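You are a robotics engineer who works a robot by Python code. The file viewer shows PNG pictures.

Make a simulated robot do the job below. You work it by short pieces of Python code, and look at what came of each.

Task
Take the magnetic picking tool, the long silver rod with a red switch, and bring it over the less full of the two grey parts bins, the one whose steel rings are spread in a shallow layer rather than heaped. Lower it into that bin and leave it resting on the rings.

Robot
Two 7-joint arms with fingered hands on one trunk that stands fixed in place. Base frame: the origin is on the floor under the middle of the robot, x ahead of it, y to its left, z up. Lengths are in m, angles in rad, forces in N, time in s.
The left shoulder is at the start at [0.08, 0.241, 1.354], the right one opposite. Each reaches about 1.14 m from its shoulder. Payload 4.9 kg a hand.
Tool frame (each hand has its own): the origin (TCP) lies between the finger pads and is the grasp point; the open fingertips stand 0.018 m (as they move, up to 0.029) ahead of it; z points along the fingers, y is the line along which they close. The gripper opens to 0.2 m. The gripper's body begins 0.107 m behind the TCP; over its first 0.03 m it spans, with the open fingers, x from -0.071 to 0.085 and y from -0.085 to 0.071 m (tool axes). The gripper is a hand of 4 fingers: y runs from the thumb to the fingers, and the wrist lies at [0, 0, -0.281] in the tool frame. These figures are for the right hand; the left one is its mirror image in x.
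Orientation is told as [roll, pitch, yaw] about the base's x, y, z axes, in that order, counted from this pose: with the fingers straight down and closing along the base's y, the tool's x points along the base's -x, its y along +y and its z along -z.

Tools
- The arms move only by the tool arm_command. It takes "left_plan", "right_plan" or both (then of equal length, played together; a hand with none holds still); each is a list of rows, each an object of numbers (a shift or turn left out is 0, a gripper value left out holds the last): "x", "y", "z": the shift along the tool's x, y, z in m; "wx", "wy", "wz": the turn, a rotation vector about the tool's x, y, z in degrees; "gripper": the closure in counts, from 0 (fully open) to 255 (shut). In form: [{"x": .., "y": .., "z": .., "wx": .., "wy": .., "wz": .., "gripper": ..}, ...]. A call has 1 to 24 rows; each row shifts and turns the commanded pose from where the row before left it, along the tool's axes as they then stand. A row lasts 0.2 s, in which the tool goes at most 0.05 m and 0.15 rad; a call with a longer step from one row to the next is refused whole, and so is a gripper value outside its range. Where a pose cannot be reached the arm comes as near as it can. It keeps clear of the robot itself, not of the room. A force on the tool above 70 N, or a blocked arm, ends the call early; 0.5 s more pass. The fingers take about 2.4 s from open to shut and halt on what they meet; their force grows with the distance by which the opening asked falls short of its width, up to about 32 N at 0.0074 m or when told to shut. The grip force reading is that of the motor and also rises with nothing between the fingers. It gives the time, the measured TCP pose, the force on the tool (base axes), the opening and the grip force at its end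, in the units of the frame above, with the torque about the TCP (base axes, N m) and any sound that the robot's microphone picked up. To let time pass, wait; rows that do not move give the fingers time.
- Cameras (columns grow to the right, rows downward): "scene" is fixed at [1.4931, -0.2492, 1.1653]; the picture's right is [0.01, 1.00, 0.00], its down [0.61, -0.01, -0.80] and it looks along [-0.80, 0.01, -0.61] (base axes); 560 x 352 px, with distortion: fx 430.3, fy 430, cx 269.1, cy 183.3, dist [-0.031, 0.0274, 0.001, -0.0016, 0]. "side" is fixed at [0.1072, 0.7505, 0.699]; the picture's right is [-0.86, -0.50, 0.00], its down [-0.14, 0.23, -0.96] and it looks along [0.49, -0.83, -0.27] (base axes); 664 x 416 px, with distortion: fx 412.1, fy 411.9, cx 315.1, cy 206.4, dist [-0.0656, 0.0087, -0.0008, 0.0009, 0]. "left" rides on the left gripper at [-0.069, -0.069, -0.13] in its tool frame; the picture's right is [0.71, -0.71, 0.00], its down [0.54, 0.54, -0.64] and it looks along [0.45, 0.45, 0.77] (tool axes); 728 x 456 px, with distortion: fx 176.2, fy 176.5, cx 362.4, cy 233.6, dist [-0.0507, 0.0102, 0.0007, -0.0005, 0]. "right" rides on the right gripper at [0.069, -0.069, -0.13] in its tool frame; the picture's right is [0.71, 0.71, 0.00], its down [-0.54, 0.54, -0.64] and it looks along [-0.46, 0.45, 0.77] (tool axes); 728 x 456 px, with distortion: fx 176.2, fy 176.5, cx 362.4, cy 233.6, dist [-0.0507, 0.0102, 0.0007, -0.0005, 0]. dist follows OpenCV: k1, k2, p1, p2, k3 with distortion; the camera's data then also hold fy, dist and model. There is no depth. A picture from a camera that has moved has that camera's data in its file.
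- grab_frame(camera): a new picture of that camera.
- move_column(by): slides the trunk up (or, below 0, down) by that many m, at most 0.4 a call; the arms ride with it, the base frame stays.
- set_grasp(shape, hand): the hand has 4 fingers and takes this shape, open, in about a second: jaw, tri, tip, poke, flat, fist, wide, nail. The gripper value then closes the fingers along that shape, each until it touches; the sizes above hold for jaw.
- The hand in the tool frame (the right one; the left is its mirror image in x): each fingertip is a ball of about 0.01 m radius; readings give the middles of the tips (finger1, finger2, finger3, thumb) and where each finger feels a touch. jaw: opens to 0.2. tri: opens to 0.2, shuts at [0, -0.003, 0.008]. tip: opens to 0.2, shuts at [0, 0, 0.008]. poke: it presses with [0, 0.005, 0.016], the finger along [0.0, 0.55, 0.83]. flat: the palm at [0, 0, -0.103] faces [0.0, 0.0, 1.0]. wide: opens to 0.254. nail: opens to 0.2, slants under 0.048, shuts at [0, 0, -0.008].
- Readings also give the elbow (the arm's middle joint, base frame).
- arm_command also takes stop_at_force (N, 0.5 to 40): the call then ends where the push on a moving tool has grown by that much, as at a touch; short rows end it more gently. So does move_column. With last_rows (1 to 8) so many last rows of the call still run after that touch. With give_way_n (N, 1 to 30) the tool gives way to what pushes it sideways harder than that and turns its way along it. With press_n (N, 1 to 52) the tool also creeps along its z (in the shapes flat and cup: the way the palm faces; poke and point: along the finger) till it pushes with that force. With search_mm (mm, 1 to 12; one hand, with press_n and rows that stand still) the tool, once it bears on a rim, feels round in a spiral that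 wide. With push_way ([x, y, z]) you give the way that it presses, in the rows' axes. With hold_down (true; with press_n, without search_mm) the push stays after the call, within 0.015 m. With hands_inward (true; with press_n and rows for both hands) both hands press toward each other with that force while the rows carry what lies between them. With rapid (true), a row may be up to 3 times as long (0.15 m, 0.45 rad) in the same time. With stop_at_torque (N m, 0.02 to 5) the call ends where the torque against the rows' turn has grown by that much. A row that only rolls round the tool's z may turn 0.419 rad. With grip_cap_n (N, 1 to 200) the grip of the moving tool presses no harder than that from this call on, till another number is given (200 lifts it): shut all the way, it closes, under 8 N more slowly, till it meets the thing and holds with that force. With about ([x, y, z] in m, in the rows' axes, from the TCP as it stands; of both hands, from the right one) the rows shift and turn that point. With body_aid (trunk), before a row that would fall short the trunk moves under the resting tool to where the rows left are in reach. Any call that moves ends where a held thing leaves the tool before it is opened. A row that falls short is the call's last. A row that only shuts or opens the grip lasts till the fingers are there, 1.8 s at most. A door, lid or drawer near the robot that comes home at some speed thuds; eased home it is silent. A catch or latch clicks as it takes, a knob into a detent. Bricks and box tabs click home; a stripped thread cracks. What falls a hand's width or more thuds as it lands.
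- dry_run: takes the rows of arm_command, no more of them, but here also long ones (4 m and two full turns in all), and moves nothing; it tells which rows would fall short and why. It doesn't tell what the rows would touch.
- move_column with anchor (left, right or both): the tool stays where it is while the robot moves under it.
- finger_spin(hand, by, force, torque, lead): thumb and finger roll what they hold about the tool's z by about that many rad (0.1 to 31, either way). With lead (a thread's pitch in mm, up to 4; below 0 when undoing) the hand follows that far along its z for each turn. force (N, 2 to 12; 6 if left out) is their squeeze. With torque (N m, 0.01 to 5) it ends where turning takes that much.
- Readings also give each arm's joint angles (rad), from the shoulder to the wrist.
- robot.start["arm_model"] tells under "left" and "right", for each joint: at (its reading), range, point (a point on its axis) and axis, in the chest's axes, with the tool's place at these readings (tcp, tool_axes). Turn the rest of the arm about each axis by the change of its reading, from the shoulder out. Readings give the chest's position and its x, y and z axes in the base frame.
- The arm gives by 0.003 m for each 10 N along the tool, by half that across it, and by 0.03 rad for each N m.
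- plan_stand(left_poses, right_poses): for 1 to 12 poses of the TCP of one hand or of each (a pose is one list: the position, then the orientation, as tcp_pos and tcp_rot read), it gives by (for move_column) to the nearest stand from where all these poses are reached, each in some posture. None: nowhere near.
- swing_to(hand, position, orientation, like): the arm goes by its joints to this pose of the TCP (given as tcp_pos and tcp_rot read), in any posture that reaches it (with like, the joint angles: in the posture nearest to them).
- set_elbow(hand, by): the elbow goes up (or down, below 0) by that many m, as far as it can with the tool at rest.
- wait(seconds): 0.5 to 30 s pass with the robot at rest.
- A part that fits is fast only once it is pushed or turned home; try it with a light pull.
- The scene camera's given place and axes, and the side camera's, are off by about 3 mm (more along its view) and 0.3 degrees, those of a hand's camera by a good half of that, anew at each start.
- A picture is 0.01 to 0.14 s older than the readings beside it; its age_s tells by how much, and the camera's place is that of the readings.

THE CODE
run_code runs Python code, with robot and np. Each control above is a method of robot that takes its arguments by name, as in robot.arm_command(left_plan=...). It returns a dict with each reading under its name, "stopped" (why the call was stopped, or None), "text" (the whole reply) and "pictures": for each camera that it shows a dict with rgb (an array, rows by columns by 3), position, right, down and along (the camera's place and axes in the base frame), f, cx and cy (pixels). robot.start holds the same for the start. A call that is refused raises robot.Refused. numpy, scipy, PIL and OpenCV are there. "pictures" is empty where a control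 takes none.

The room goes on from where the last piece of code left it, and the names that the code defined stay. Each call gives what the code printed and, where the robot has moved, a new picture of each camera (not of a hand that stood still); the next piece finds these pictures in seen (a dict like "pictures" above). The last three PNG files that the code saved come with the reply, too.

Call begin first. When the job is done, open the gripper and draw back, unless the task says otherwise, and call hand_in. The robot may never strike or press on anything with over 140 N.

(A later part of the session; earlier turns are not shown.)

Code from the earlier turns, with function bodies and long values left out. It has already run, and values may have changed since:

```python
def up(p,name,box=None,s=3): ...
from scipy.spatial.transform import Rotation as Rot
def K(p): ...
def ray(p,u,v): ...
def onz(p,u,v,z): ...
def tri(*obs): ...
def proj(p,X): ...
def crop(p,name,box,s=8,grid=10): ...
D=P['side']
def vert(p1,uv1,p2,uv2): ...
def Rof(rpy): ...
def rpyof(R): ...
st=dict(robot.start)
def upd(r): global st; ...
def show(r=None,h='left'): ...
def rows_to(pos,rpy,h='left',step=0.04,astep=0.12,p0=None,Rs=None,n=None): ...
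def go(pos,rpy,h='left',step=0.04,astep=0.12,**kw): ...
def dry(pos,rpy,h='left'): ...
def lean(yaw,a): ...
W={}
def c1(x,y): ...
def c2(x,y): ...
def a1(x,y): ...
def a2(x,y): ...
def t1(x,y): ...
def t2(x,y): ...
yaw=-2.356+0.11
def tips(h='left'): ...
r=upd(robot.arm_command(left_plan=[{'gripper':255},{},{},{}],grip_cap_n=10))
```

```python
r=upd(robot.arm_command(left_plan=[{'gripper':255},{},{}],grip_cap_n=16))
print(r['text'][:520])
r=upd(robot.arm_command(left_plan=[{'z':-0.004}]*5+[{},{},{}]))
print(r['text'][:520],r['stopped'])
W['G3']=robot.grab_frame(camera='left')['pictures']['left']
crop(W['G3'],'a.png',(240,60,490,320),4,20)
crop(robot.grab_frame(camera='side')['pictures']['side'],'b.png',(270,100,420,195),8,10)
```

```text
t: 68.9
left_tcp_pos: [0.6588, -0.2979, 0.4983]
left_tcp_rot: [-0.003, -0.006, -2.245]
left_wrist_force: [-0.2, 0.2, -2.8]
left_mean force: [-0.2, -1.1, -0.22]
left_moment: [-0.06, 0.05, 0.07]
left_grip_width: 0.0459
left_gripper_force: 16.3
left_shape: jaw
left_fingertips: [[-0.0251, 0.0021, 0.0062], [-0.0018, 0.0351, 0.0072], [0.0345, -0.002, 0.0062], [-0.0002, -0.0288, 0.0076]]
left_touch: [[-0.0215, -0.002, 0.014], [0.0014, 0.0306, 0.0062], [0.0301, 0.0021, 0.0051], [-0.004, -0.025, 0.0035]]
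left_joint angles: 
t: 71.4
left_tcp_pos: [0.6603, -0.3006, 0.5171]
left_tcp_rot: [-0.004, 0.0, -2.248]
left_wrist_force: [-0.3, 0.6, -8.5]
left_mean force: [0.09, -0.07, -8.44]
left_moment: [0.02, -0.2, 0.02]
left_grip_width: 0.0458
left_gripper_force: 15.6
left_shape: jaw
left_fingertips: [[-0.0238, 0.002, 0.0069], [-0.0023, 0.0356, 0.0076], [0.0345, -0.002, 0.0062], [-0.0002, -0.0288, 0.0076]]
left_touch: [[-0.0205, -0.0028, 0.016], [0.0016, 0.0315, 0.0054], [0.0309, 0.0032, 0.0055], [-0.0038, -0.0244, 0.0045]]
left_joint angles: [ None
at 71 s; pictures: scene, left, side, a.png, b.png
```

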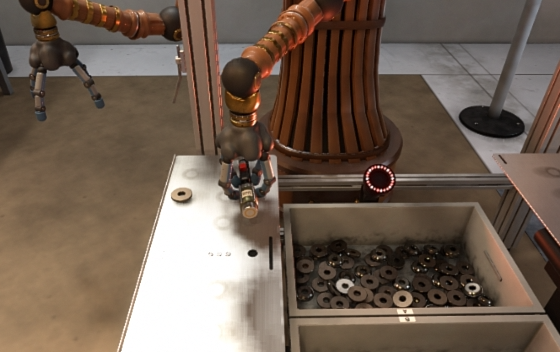

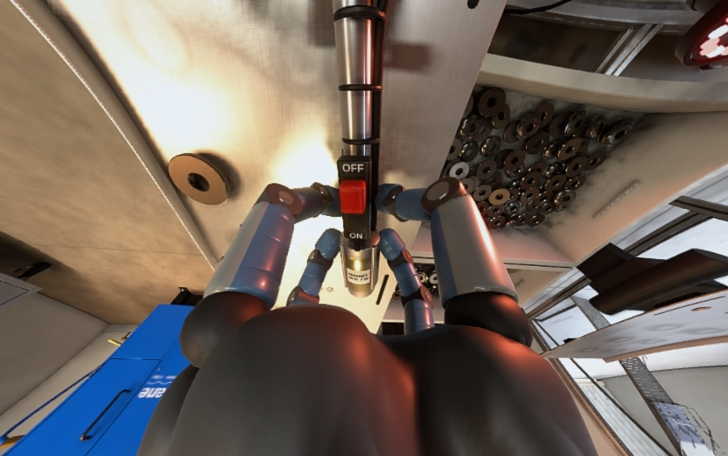

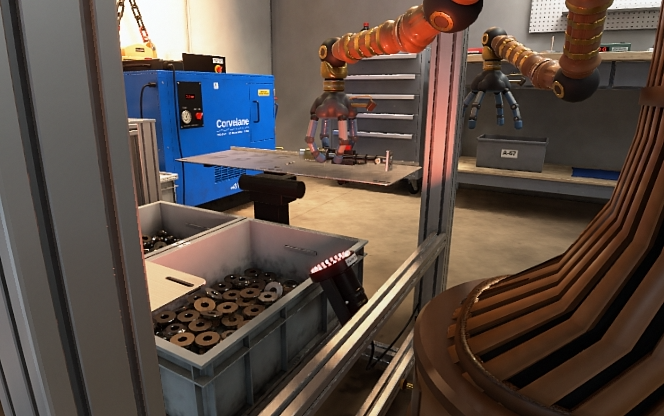

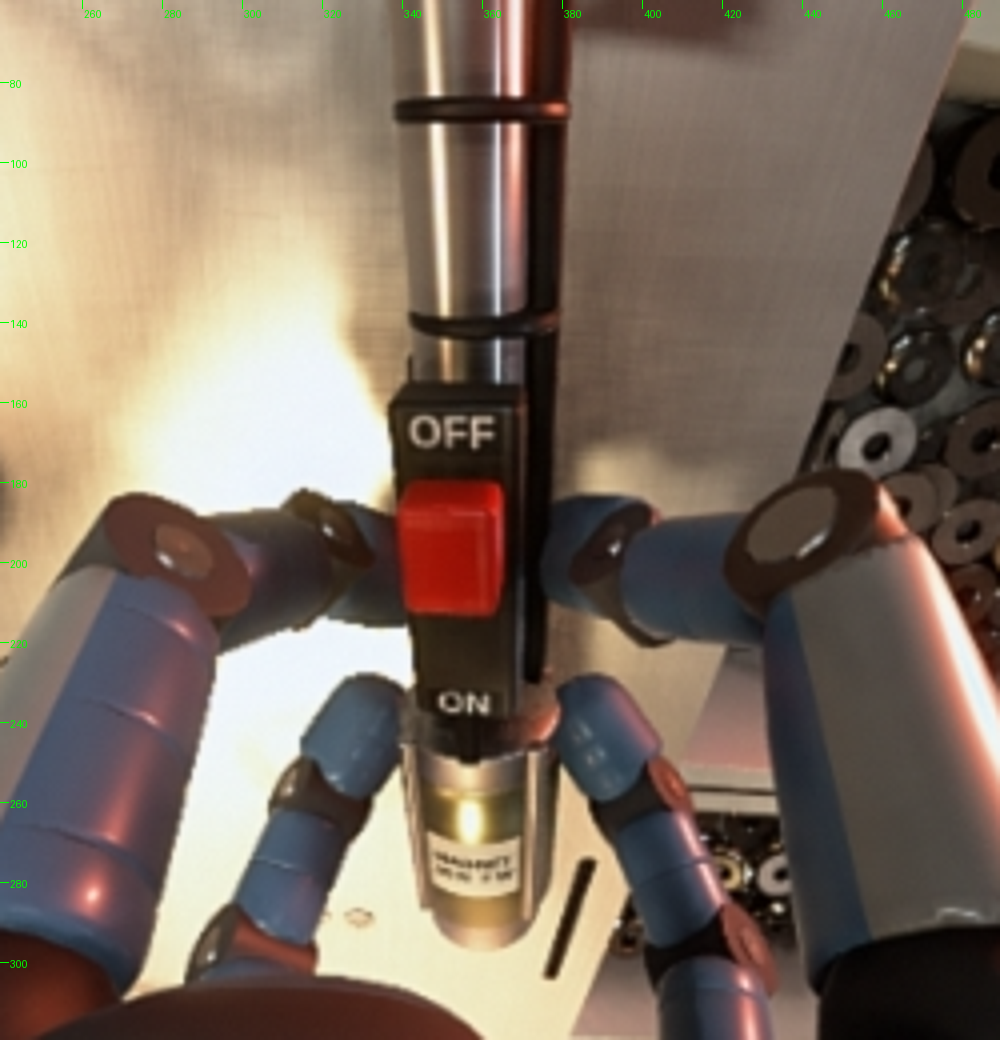

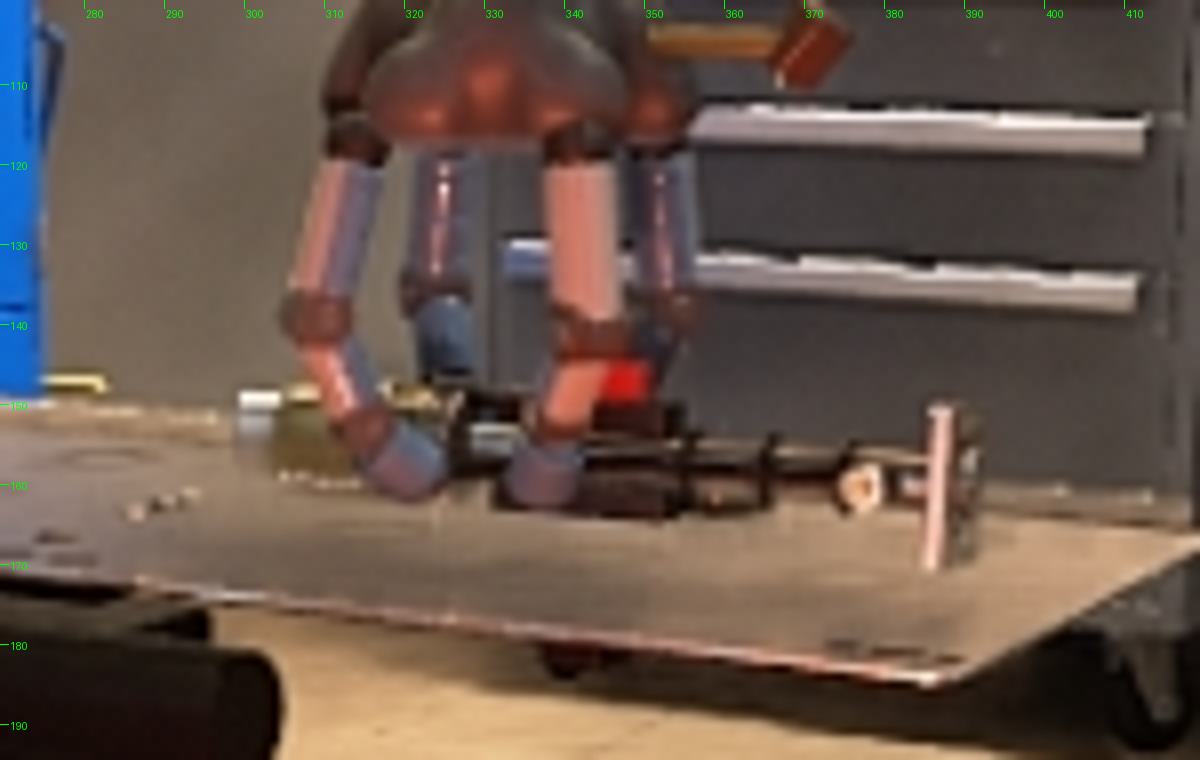

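```python
r=upd(robot.arm_command(left_plan=[{'gripper':255},{},{}],grip_cap_n=22))
r=upd(robot.arm_command(left_plan=[{'z':-0.008}]*7+[{},{},{}]))
print(r['text'][:520],r['stopped'])
W['G4']=robot.grab_frame(camera='left')['pictures']['left']
crop(W['G4'],'a.png',(240,60,490,320),4,20)
crop(robot.grab_frame(camera='side')['pictures']['side'],'b.png',(270,80,420,195),8,10)
for yy in (-0.785,-3.927):
    print(robot.plan_stand(left_poses=[[0.70,0.13,0.55,0,0,yy],[0.70,0.13,0.18,0,0,yy]])['text'])
```

```text
t: 75.0
left_tcp_pos: [0.6613, -0.3007, 0.5741]
left_tcp_rot: [-0.006, -0.003, -2.251]
left_wrist_force: [-1.1, 0.3, -5.9]
left_mean force: [-0.04, 0.19, -6.32]
left_moment: [-0.07, 0.16, 0.0]
left_grip_width: 0.0443
left_gripper_force: 21.9
left_shape: jaw
left_fingertips: [[-0.0207, 0.0009, 0.0053], [0.0008, 0.0239, 0.0018], [0.0242, 0.002, 0.0028], [0.0007, -0.0252, 0.0062]]
left_touch: [[-0.0168, -0.0027, 0.0092], [0.0046, 0.0201, -0.0033], [0.0211, 0.0031, -0.003], [-0.0028, -0.022, 0.0049]]
left_joint angles: None
by: None
by: None
at 75 s; pictures: scene, left, side, a.png, b.png
```

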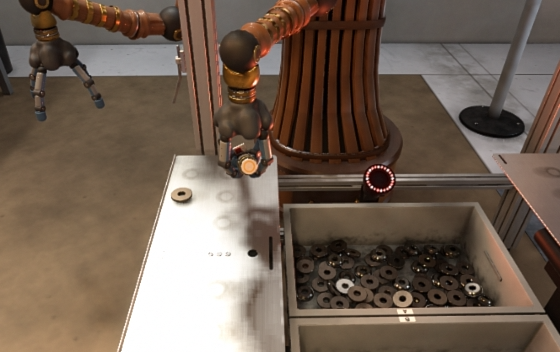

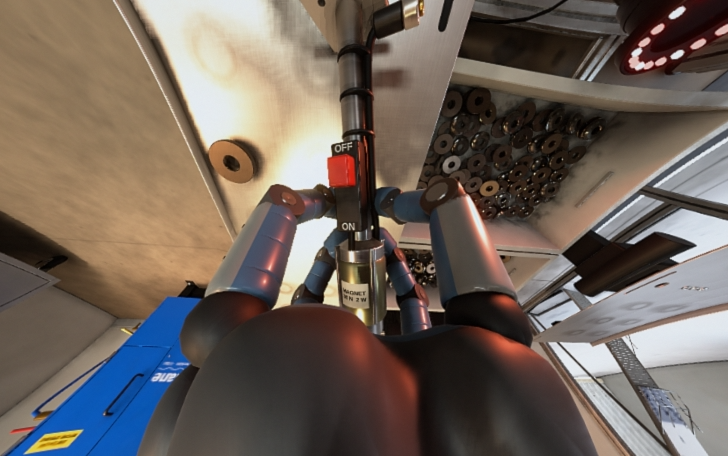

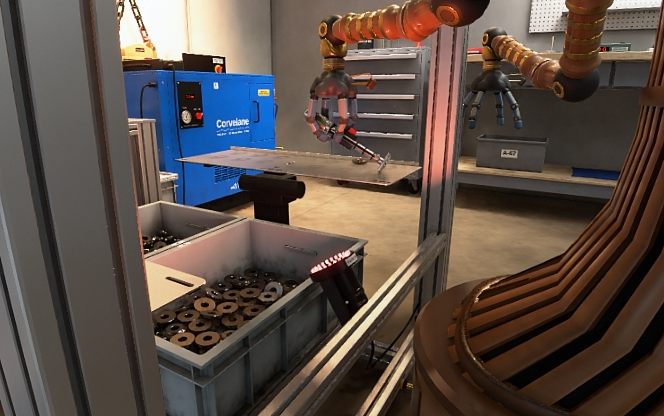

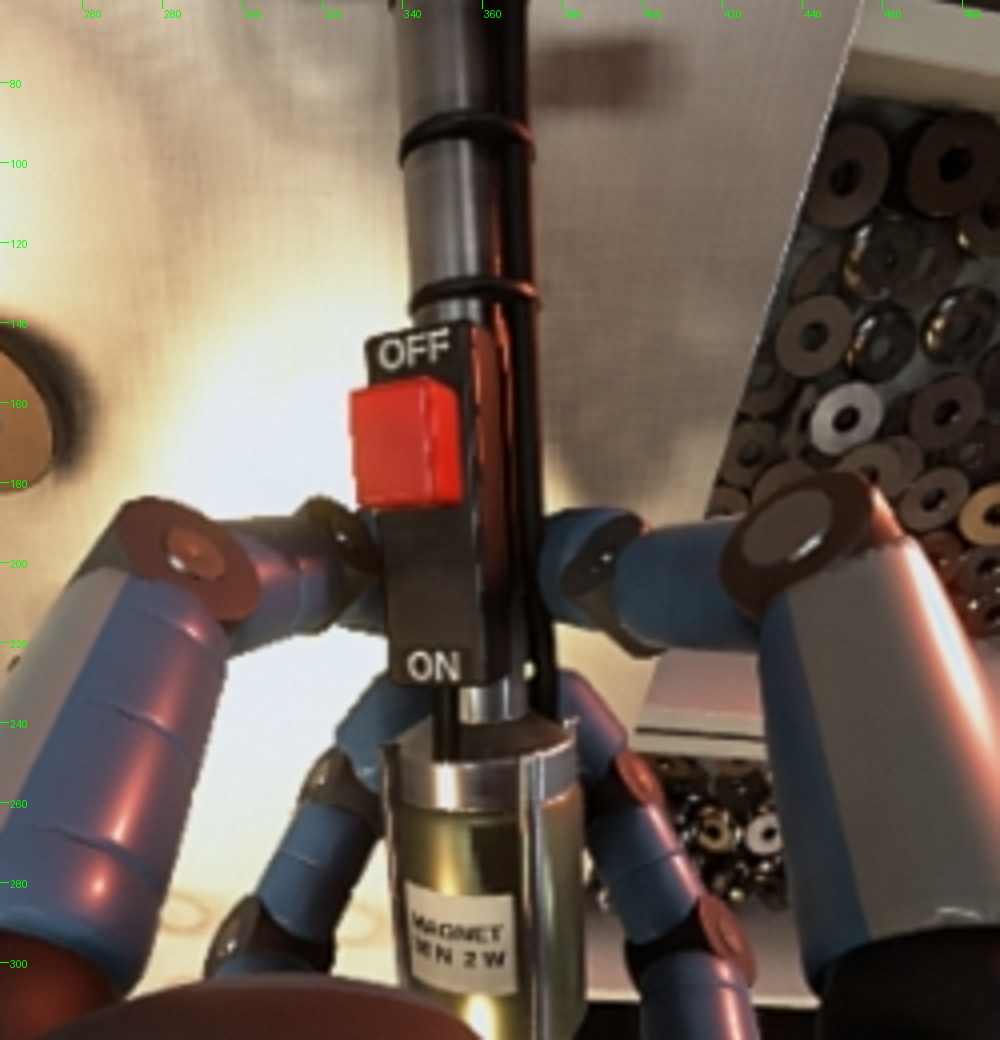

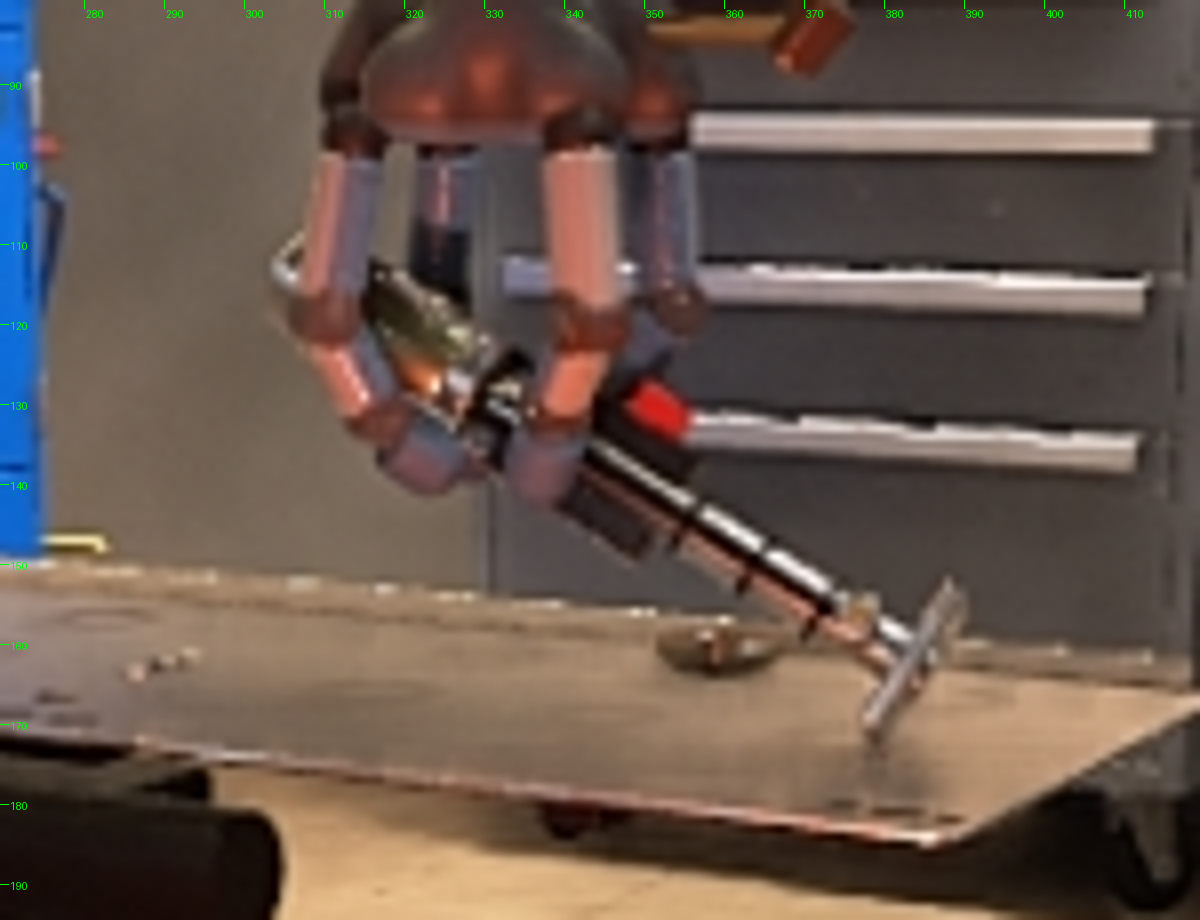

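```python
def brief(r):
    print(r['t'],r['stopped'],r['left_tcp_pos'],r['left_tcp_rot'],'F',r.get('left_mean force',r['left_wrist_force']),'M',r['left_moment'],'w',r['left_grip_width'],r['left_gripper_force'])
    print('   ',r['left_fingertips'],r.get('left_touch'))
def pics(box=(270,80,420,195)):
    W['last']=robot.grab_frame(camera='left')['pictures']['left']
    crop(W['last'],'a.png',(240,0,490,320),3,20)
    crop(robot.grab_frame(camera='side')['pictures']['side'],'b.png',box,7,10)
r=upd(robot.arm_command(left_plan=[{'gripper':255},{},{}],grip_cap_n=12));brief(r)
r=go([0.672,-0.2995,0.545],[0,0,yaw],step=0.005,stop_at_force=12);brief(r)
pics()
```

```text
76.1 None [0.6617, -0.3007, 0.5738] [0.0, 0.0, -2.248] F [0.04, -0.08, -7.23] M [0.0, -0.11, 0.02] w 0.0434 12.2
    [[-0.0221, 0.0015, 0.0044], [-0.0013, 0.0263, 0.0041], [0.0256, -0.0015, 0.003], [0.0007, -0.0252, 0.0062]] [[-0.0184, -0.0035, 0.0064], [0.0032, 0.022, -0.0027], [0.0206, 0.003, -0.0022], [-0.0035, -0.022, 0.0032]]
78.1 None [0.6706, -0.2985, 0.5456] [-0.006, -0.005, -2.248] F [-0.1, -0.4, -6.6] M [-0.11, 0.2, 0.04] w 0.0446 12.0
    [[-0.0224, 0.0026, 0.0047], [-0.0014, 0.0308, 0.0056], [0.0278, -0.0033, 0.0033], [0.0, -0.025, 0.0051]] [[-0.0186, -0.0022, 0.0058], [0.0023, 0.0265, 0.001], [0.0234, 0.0016, 0.0], [-0.0042, -0.0216, 0.0029]]
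at 78 s; pictures: scene, left, side, a.png, b.png
```

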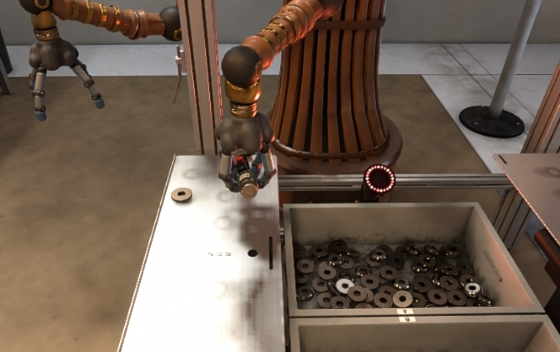

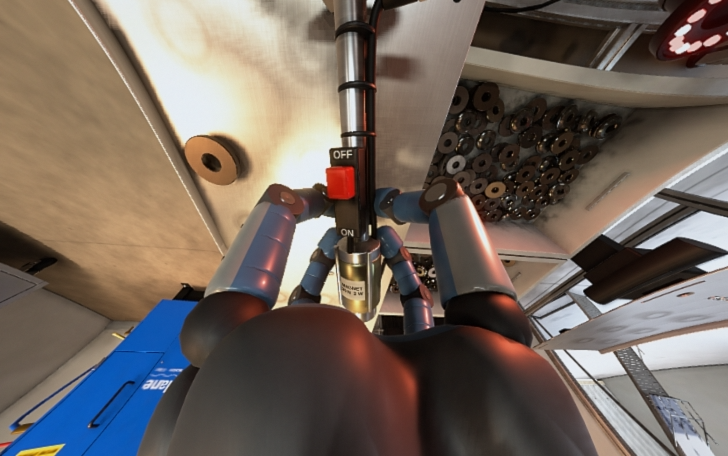

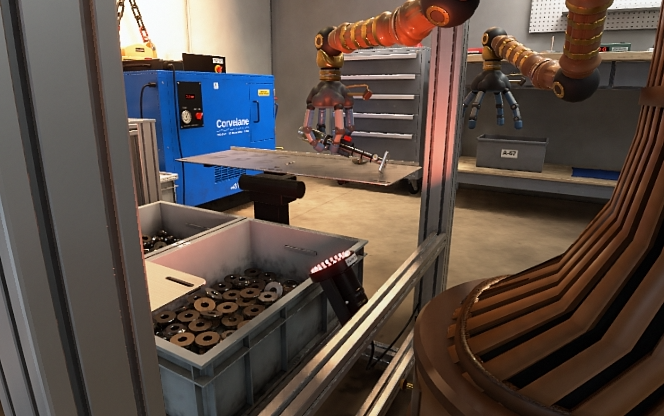

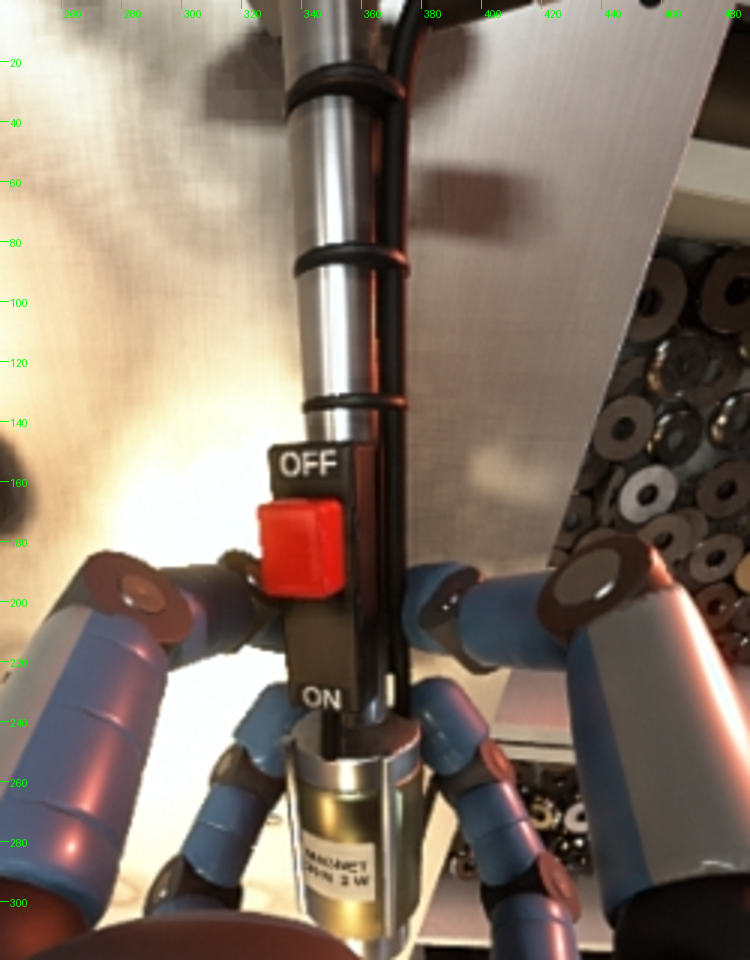

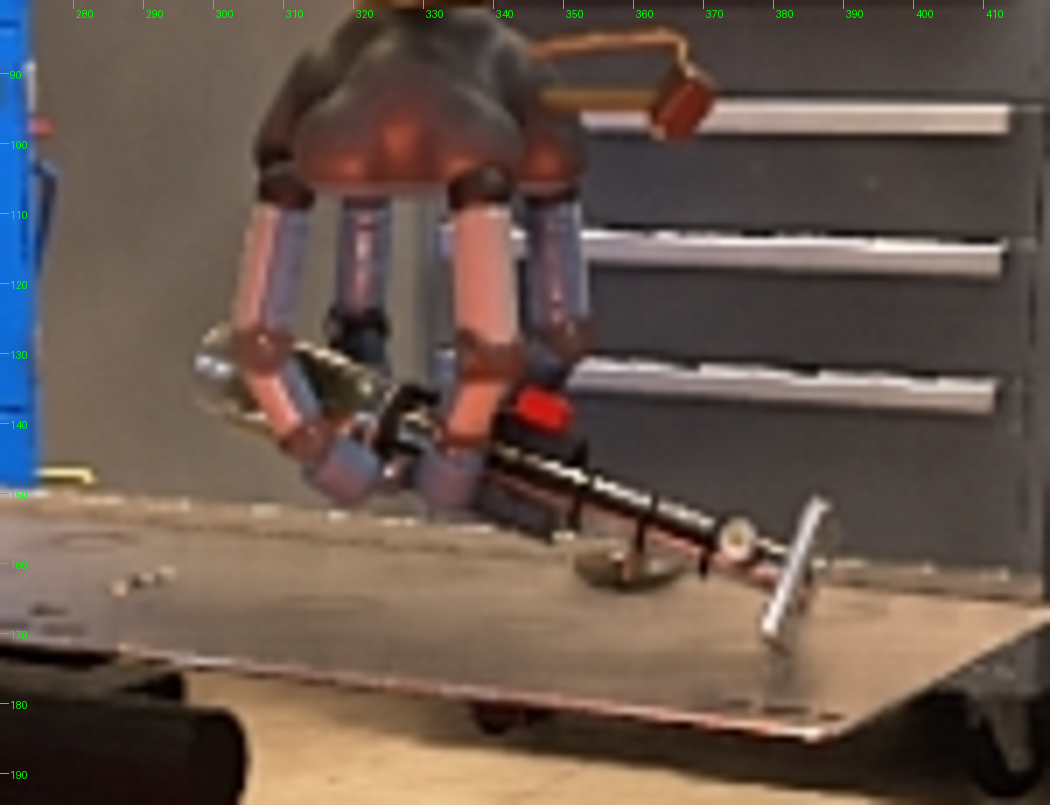

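```python
r=go([0.674,-0.2985,0.515],[0,0,yaw],step=0.005,stop_at_force=10);brief(r)
r=upd(robot.arm_command(left_plan=[{'z':0.002}]*11,stop_at_force=6));brief(r)
r=upd(robot.wait(seconds=0.6));brief(r)
pics((270,100,420,195))
```

```text
80.2 None [0.673, -0.2994, 0.5141] [0.001, -0.008, -2.241] F [0.4, 0.0, -4.6] M [-0.08, 0.47, -0.09] w 0.044 11.9
    [[-0.0239, 0.0014, 0.0046], [-0.0019, 0.0338, 0.007], [0.0314, -0.0039, 0.0043], [0.0006, -0.0253, 0.0055]] [[-0.0187, -0.0022, 0.0076], [0.0022, 0.0304, 0.0041], [0.0259, 0.0007, 0.0025], [-0.0041, -0.0211, 0.0062]]
83.2 stopped in row 11 (left hand): the force on the tool changed by as much as was asked; the commanded pose now lies on the row's line, as far along as the tool got [0.6736, -0.2984, 0.4951] [0.008, 0.004, -2.242] F [0.4, 0.4, -3.5] M [-0.11, 0.42, -0.07] w 0.0448 11.7
    [[-0.0217, 0.0014, 0.0054], [-0.0012, 0.0342, 0.0078], [0.0337, -0.0036, 0.0047], [-0.0006, -0.0265, 0.0064]] [[-0.0188, -0.0038, 0.0088], [0.0028, 0.03, 0.0056], [0.0284, 0.0005, 0.004], [-0.0043, -0.0205, 0.0068]]
83.8 None [0.6741, -0.2981, 0.4959] [0.008, 0.002, -2.242] F [0.74, 0.69, -3.22] M [-0.13, 0.44, -0.08] w 0.0436 11.9
    [[-0.0216, 0.0016, 0.0055], [-0.0012, 0.0342, 0.0078], [0.0339, -0.0045, 0.0066], [0.0001, -0.0255, 0.0082]] [[-0.019, -0.0021, 0.0102], [0.003, 0.03, 0.0061], [0.0277, 0.0004, 0.0041], [-0.0042, -0.0211, 0.0084]]
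at 84 s; pictures: scene, left, side, a.png, b.png
```

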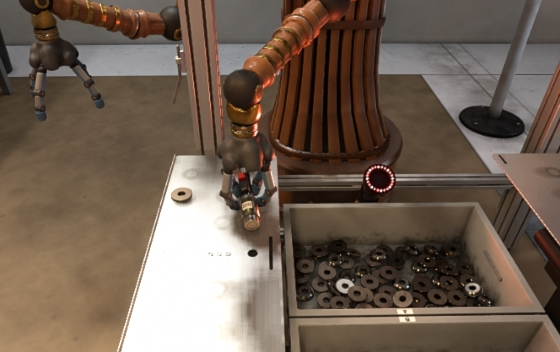

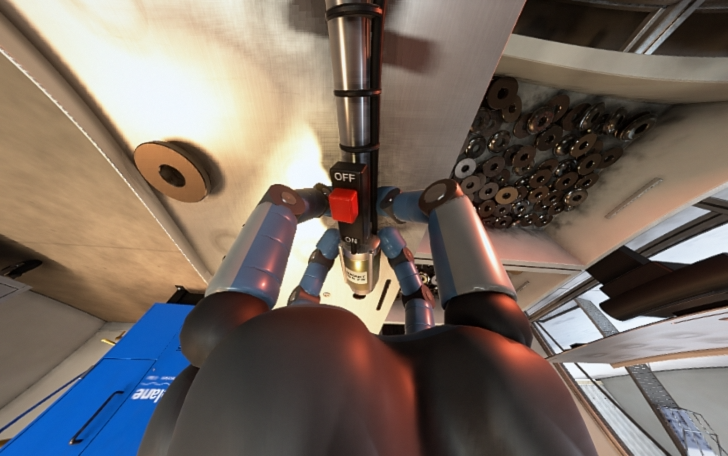

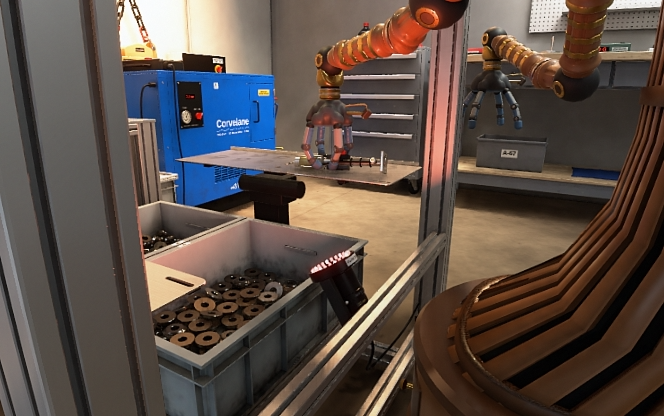

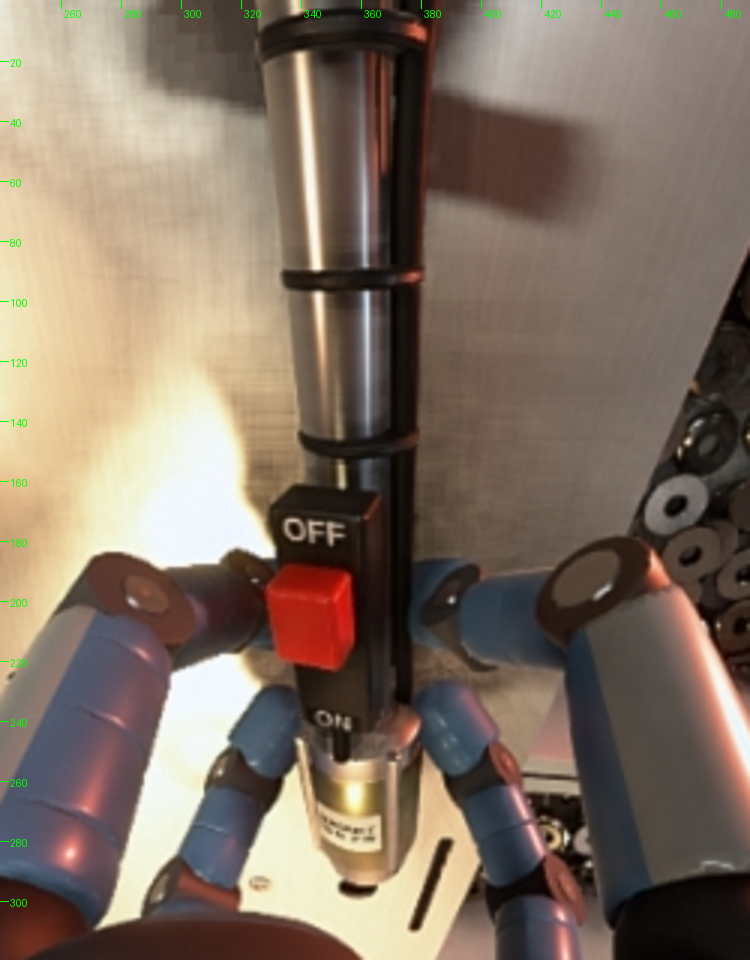

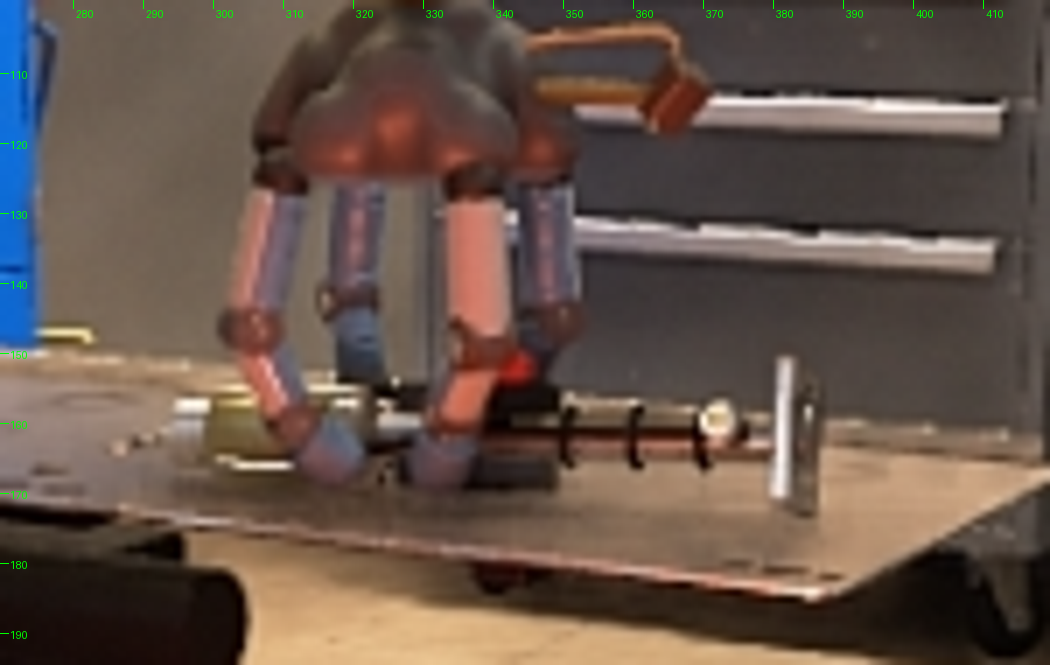

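```python
r=upd(robot.arm_command(left_plan=[{'gripper':g} for g in (215,208,202,196,190,184,176,165,150)]));brief(r)
r=upd(robot.arm_command(left_plan=[{'gripper':115}]));brief(r)
r=upd(robot.wait(seconds=0.6))
pics((270,100,420,195))
for p in ([0.70,0.13,0.18],[0.66,0.13,0.18],[0.70,0.13,0.5]):
  for yy in (-0.785,2.356):
    print(p,yy,robot.plan_stand(left_poses=[p+[0,0,yy]])['text'])
```

```text
86.8 None [0.6733, -0.2983, 0.4958] [0.007, 0.002, -2.242] F [-0.11, 0.79, -0.9] M [0.02, -0.01, 0.02] w 0.0819 0.0
    [[-0.051, -0.0003, 0.0092], [0.0001, 0.0508, 0.0079], [0.0522, 0.0003, 0.0083], [-0.0002, -0.0511, 0.0085]] None
87.5 None [0.6733, -0.2982, 0.4958] [0.007, 0.002, -2.242] F [-0.1, 0.26, 0.05] M [-0.02, 0.01, 0.03] w 0.1085 0.1
    [[-0.0646, -0.0002, 0.0083], [0.0003, 0.0639, 0.0085], [0.0645, 0.0004, 0.0071], [0.0001, -0.0647, 0.0078]] None
[0.7, 0.13, 0.18] -0.785 by: None
[0.7, 0.13, 0.18] 2.356 by: None
[0.66, 0.13, 0.18] -0.785 by: None
[0.66, 0.13, 0.18] 2.356 by: None
[0.7, 0.13, 0.5] -0.785 by: 0.0
[0.7, 0.13, 0.5] 2.356 by: 0.0
at 88 s; pictures: scene, left, side, a.png, b.png
```

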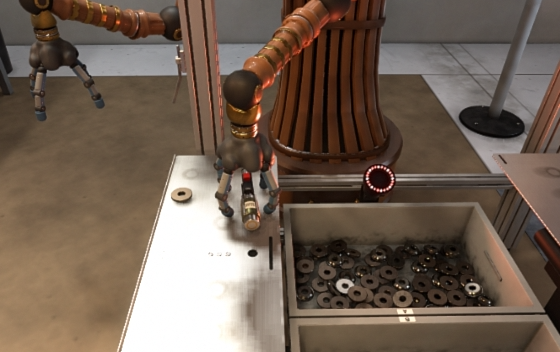

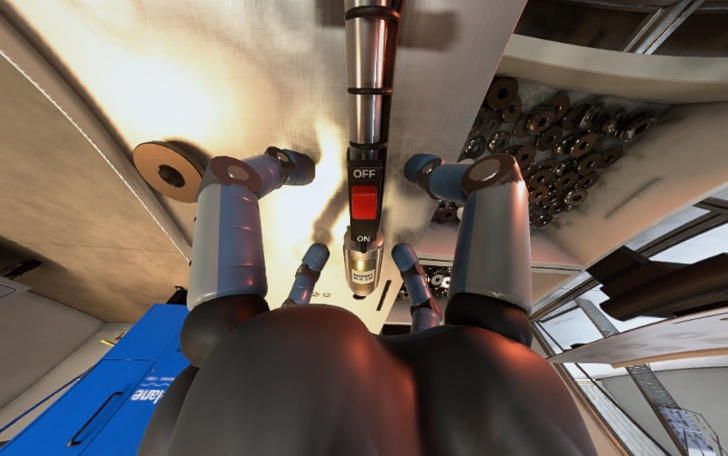

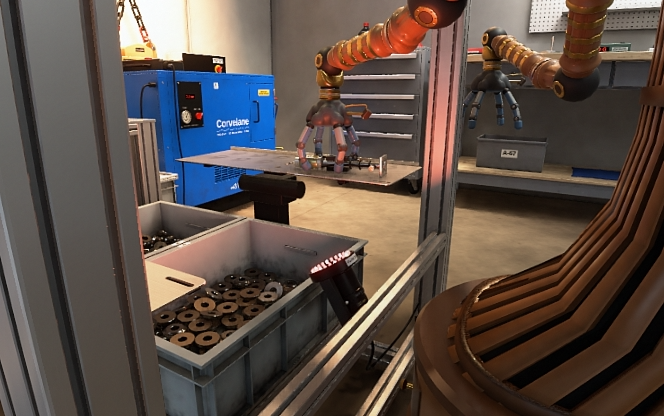

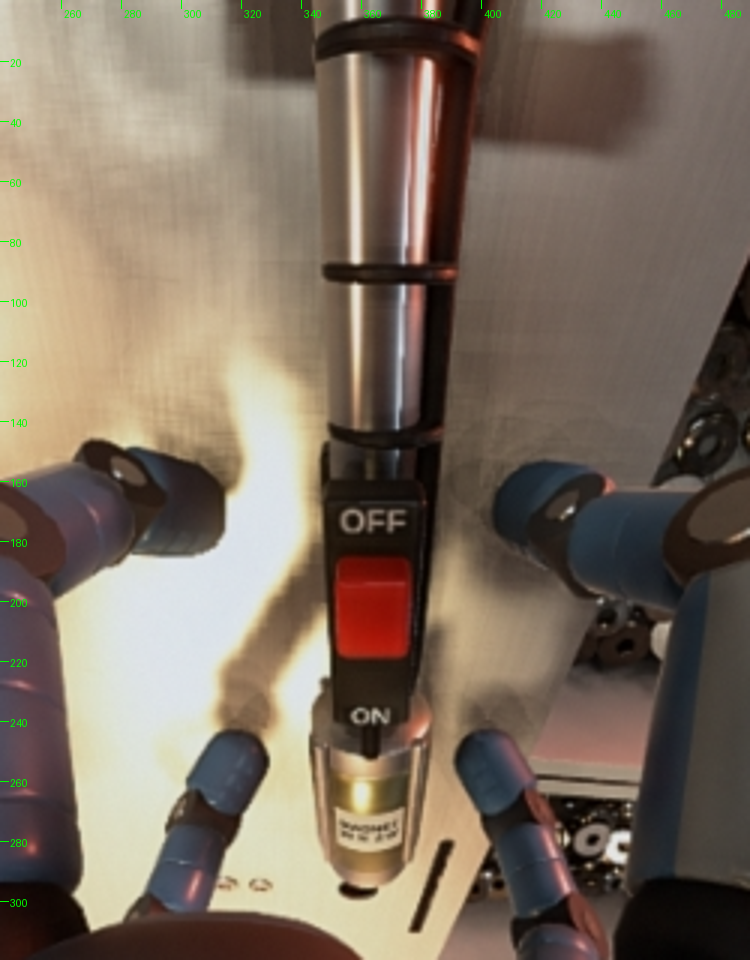

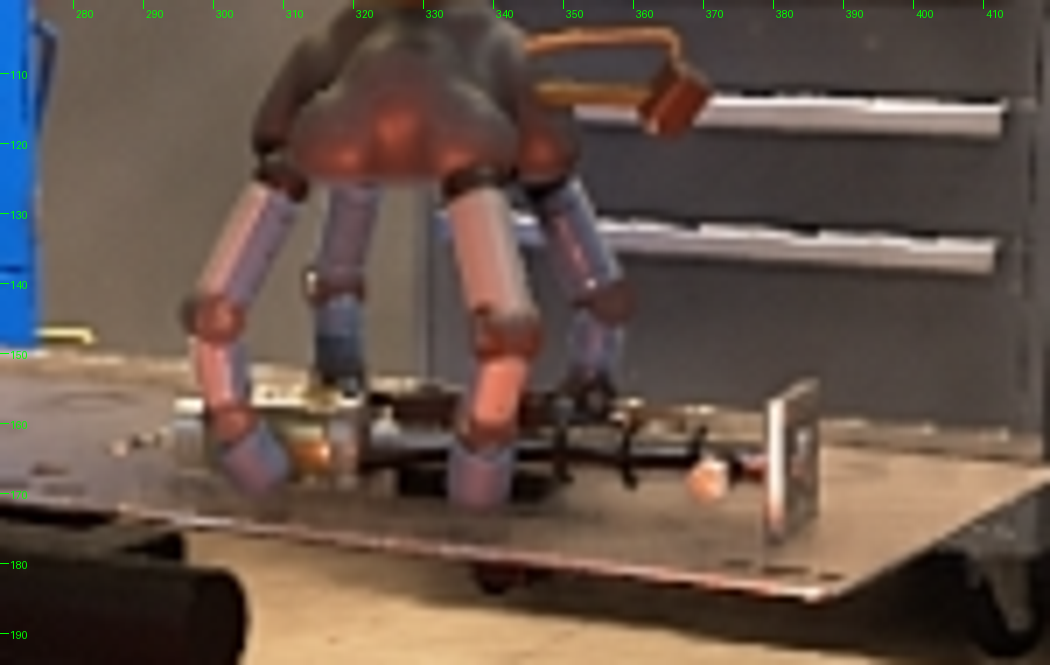

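```python
for x in (0.6,0.65,0.7):
  out=[]
  for z in (0.18,0.20,0.23,0.26,0.3):
    for a in (0,0.25):
      out.append((z,a,robot.plan_stand(left_poses=[[x,0.15,z]+[float(q) for q in rpyof(lean(-0.785,a))]])['by']))
  print(x,out)
AM=robot.start['arm_model']['left']
def fk(q,chest,ax=np.eye(3)):
    R=np.eye(3);t=np.zeros(3);pts=[]
    for i in range(7):
        p=np.array(AM['point'][i]);a=np.array(AM['axis'][i]);a=a/np.linalg.norm(a)
        pts.append(R@p+t)
        Ri=Rot.from_rotvec(a*(q[i]-AM['at'][i])).as_matrix()
        t=t+R@(p-Ri@p);R=R@Ri
    pts.append(R@np.array(AM['tcp'])+t)
    return np.array(pts)@ax.T+chest, ax@R@np.array(AM['tool_axes']).T
pts,Rt=fk(st['left_joint angles'],np.array(st['chest position']),np.array(st['chest axes']).T)
print(pts.round(3),st['left_tcp_pos'],rpyof(Rt))
print(np.linalg.norm(pts[5]-pts[1]),st['left_joint angles'])
for q4 in (0.035,0.2,0.4,0.6):
    q=list(st['left_joint angles']);q[3]=q4;p,_=fk(q,np.zeros(3));print(q4,np.linalg.norm(p[5]-p[1]))
```

```text
0.6 [(0.18, 0, 0.0), (0.18, 0.25, 0.0), (0.2, 0, 0.0), (0.2, 0.25, 0.0), (0.23, 0, 0.0), (0.23, 0.25, 0.0), (0.26, 0, 0.0), (0.26, 0.25, 0.0), (0.3, 0, 0.0), (0.3, 0.25, 0.0)]
0.65 [(0.18, 0, None), (0.18, 0.25, 0.0), (0.2, 0, 0.0), (0.2, 0.25, 0.0), (0.23, 0, 0.0), (0.23, 0.25, 0.0), (0.26, 0, 0.0), (0.26, 0.25, 0.0), (0.3, 0, 0.0), (0.3, 0.25, 0.0)]
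0.7 [(0.18, 0, None), (0.18, 0.25, None), (0.2, 0, None), (0.2, 0.25, 0.0), (0.23, 0, None), (0.23, 0.25, 0.0), (0.26, 0, 0.0), (0.26, 0.25, 0.0), (0.3, 0, 0.0), (0.3, 0.25, 0.0)]
[[ 0.079  0.239  1.177]
 [ 0.079  0.24   1.066]
 [ 0.143  0.141  1.001]
 [ 0.327 -0.078  0.868]
 [ 0.424 -0.165  0.821]
 [ 0.668 -0.296  0.779]
 [ 0.669 -0.296  0.709]
 [ 0.671 -0.296  0.498]] [0.6733, -0.2983, 0.4958] [ 0.00875285  0.00550762 -2.24373652]
0.8466698638025006 [-0.997, 1.066, 1.031, 0.593, -0.864, -1.41, -0.182]
0.035 0.8612493819620676
0.2 0.863908386445831
0.4 0.859266519067956
0.6 0.8460530308208611
at 88 s; pictures: scene, side
```

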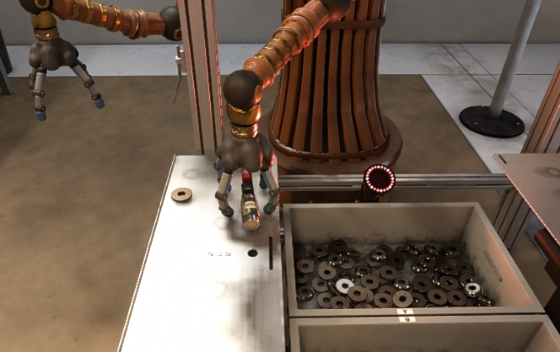

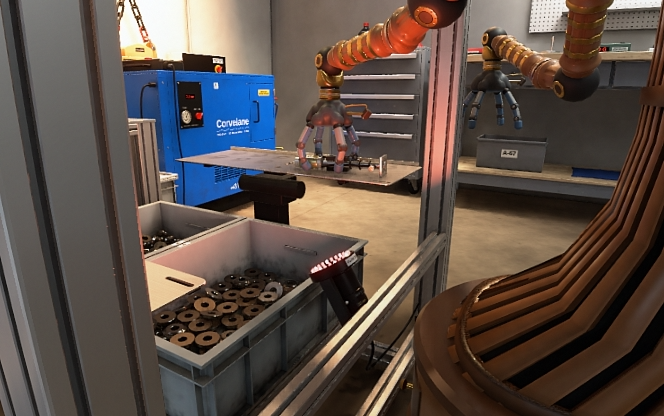

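```python
yaw2=-2.258
r=go([0.648,-0.297,0.5005],[0,0,yaw2],step=0.006,stop_at_force=4);brief(r)
r=upd(robot.wait(seconds=0.5));brief(r)
pics((270,100,420,195))
```

```text
89.6 None [0.6493, -0.2974, 0.5008] [0.0, 0.0, -2.26] F [0.7, -0.4, 0.2] M [0.0, 0.0, 0.01] w 0.1089 0.1
    [[-0.0646, -0.0002, 0.0083], [0.0003, 0.0639, 0.0085], [0.0645, 0.0004, 0.0071], [0.0001, -0.0647, 0.0078]] None
90.1 None [0.6494, -0.2973, 0.5006] [-0.001, 0.0, -2.26] F [-0.18, -0.01, -0.05] M [-0.02, 0.01, -0.03] w 0.1089 0.0
    [[-0.0646, -0.0002, 0.0083], [0.0003, 0.0639, 0.0085], [0.0645, 0.0004, 0.0071], [0.0001, -0.0647, 0.0078]] None
at 90 s; pictures: scene, left, side, a.png, b.png
```

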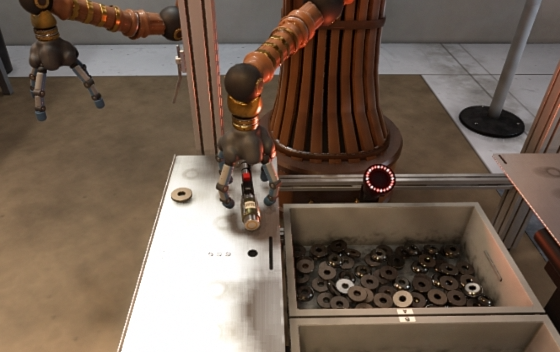

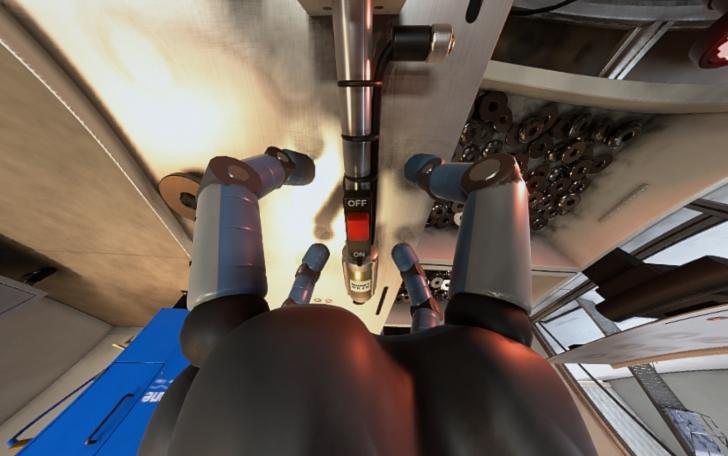

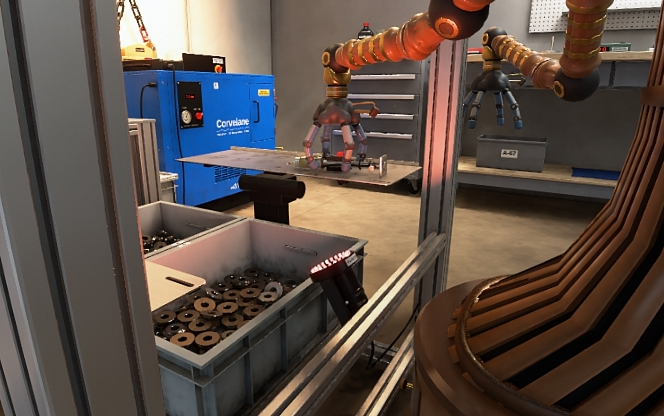

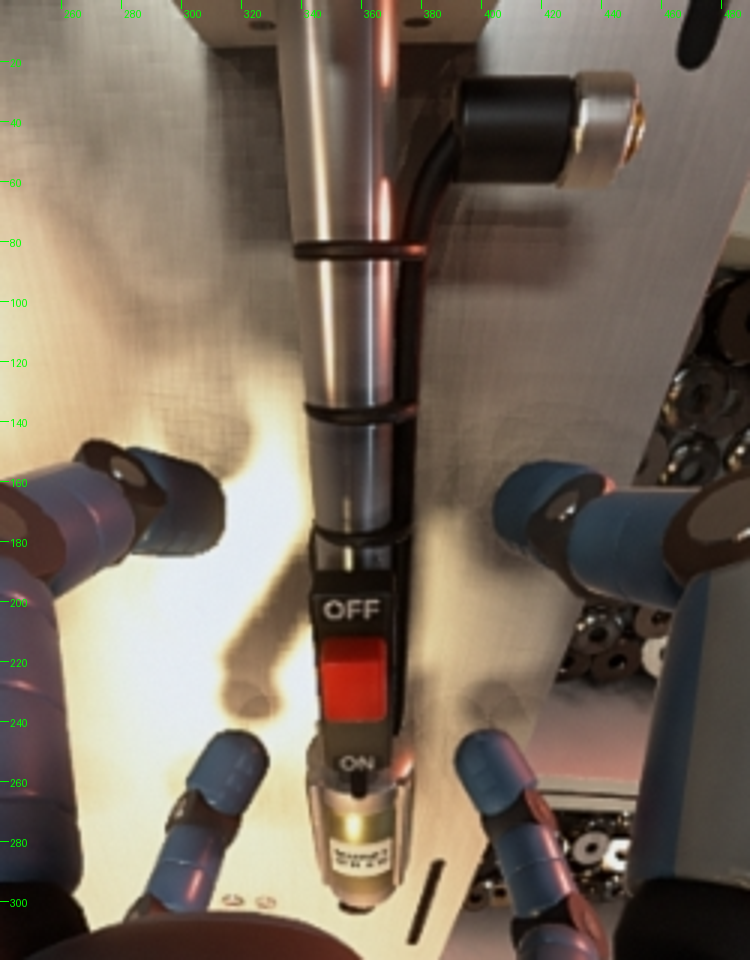

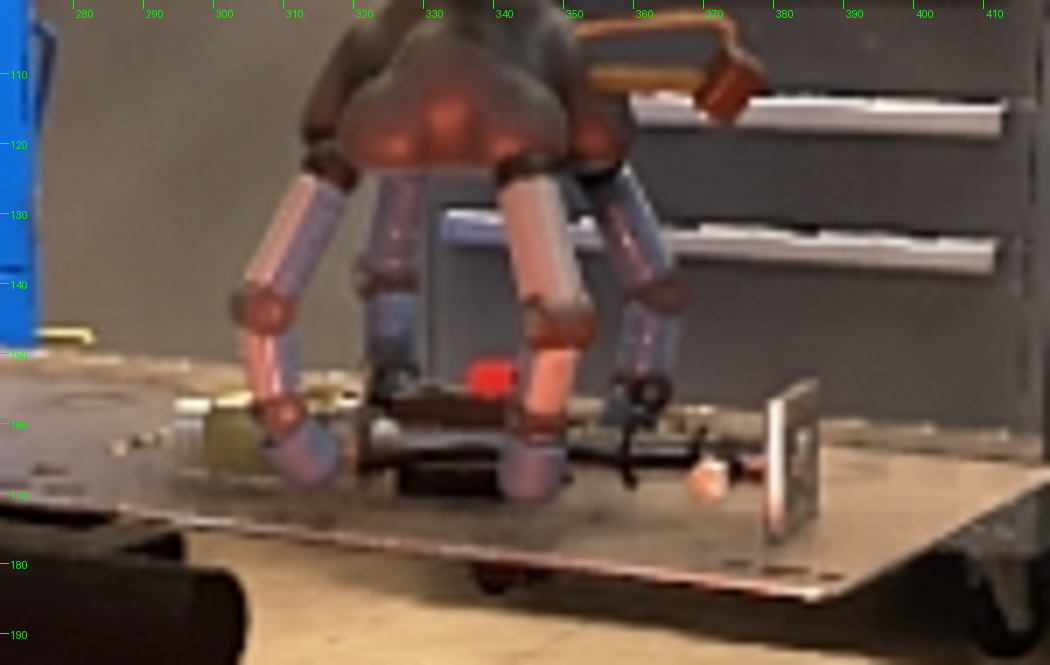

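```python
r=upd(robot.arm_command(left_plan=[{'gripper':175}]))
r=upd(robot.arm_command(left_plan=[{'gripper':255},{},{},{}],grip_cap_n=15));brief(r)
W['H1']=robot.grab_frame(camera='left')['pictures']['left']
crop(W['H1'],'c.png',(240,0,490,320),3,20)
r=upd(robot.arm_command(left_plan=[{'z':-0.003}]*6+[{},{},{}]));brief(r)
r=upd(robot.wait(seconds=2));brief(r)
pics((270,100,420,195))
```

```text
93.7 None [0.6498, -0.2977, 0.5009] [0.005, -0.003, -2.263] F [0.69, -0.05, 0.84] M [-0.13, -0.15, -0.1] w 0.0416 15.1
    [[-0.0246, 0.0037, 0.006], [-0.0051, 0.0224, 0.0078], [0.0267, -0.0035, 0.0042], [0.0001, -0.0306, 0.0071]] [[-0.0216, -0.0013, 0.0155], [0.0, 0.0195, 0.0173], [0.0213, -0.0003, 0.0086], [-0.0052, -0.0257, 0.0056]]
95.8 None [0.6482, -0.2971, 0.517] [-0.002, -0.004, -2.259] F [0.09, 0.08, -8.45] M [-0.01, 0.08, 0.01] w 0.0395 15.2
    [[-0.0232, 0.0047, 0.0063], [-0.0028, 0.0209, 0.0085], [0.0274, -0.0028, 0.0057], [0.0001, -0.0306, 0.0071]] [[-0.0216, -0.0008, 0.0152], [0.0005, 0.0174, 0.0069], [0.0229, 0.0015, 0.0129], [-0.0035, -0.0254, 0.0059]]
97.8 None [0.6482, -0.2971, 0.5169] [-0.002, -0.004, -2.259] F [0.07, -0.19, -8.51] M [-0.01, 0.06, 0.01] w 0.0408 14.6
    [[-0.0232, 0.0047, 0.0063], [-0.0028, 0.0209, 0.0085], [0.0274, -0.0028, 0.0057], [0.0001, -0.0306, 0.0071]] [[-0.0211, -0.0008, 0.0147], [0.0007, 0.0173, 0.0054], [0.023, 0.0017, 0.0119], [-0.0037, -0.0246, 0.0066]]
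at 98 s; pictures: scene, left, side, c.png, a.png, b.png
```

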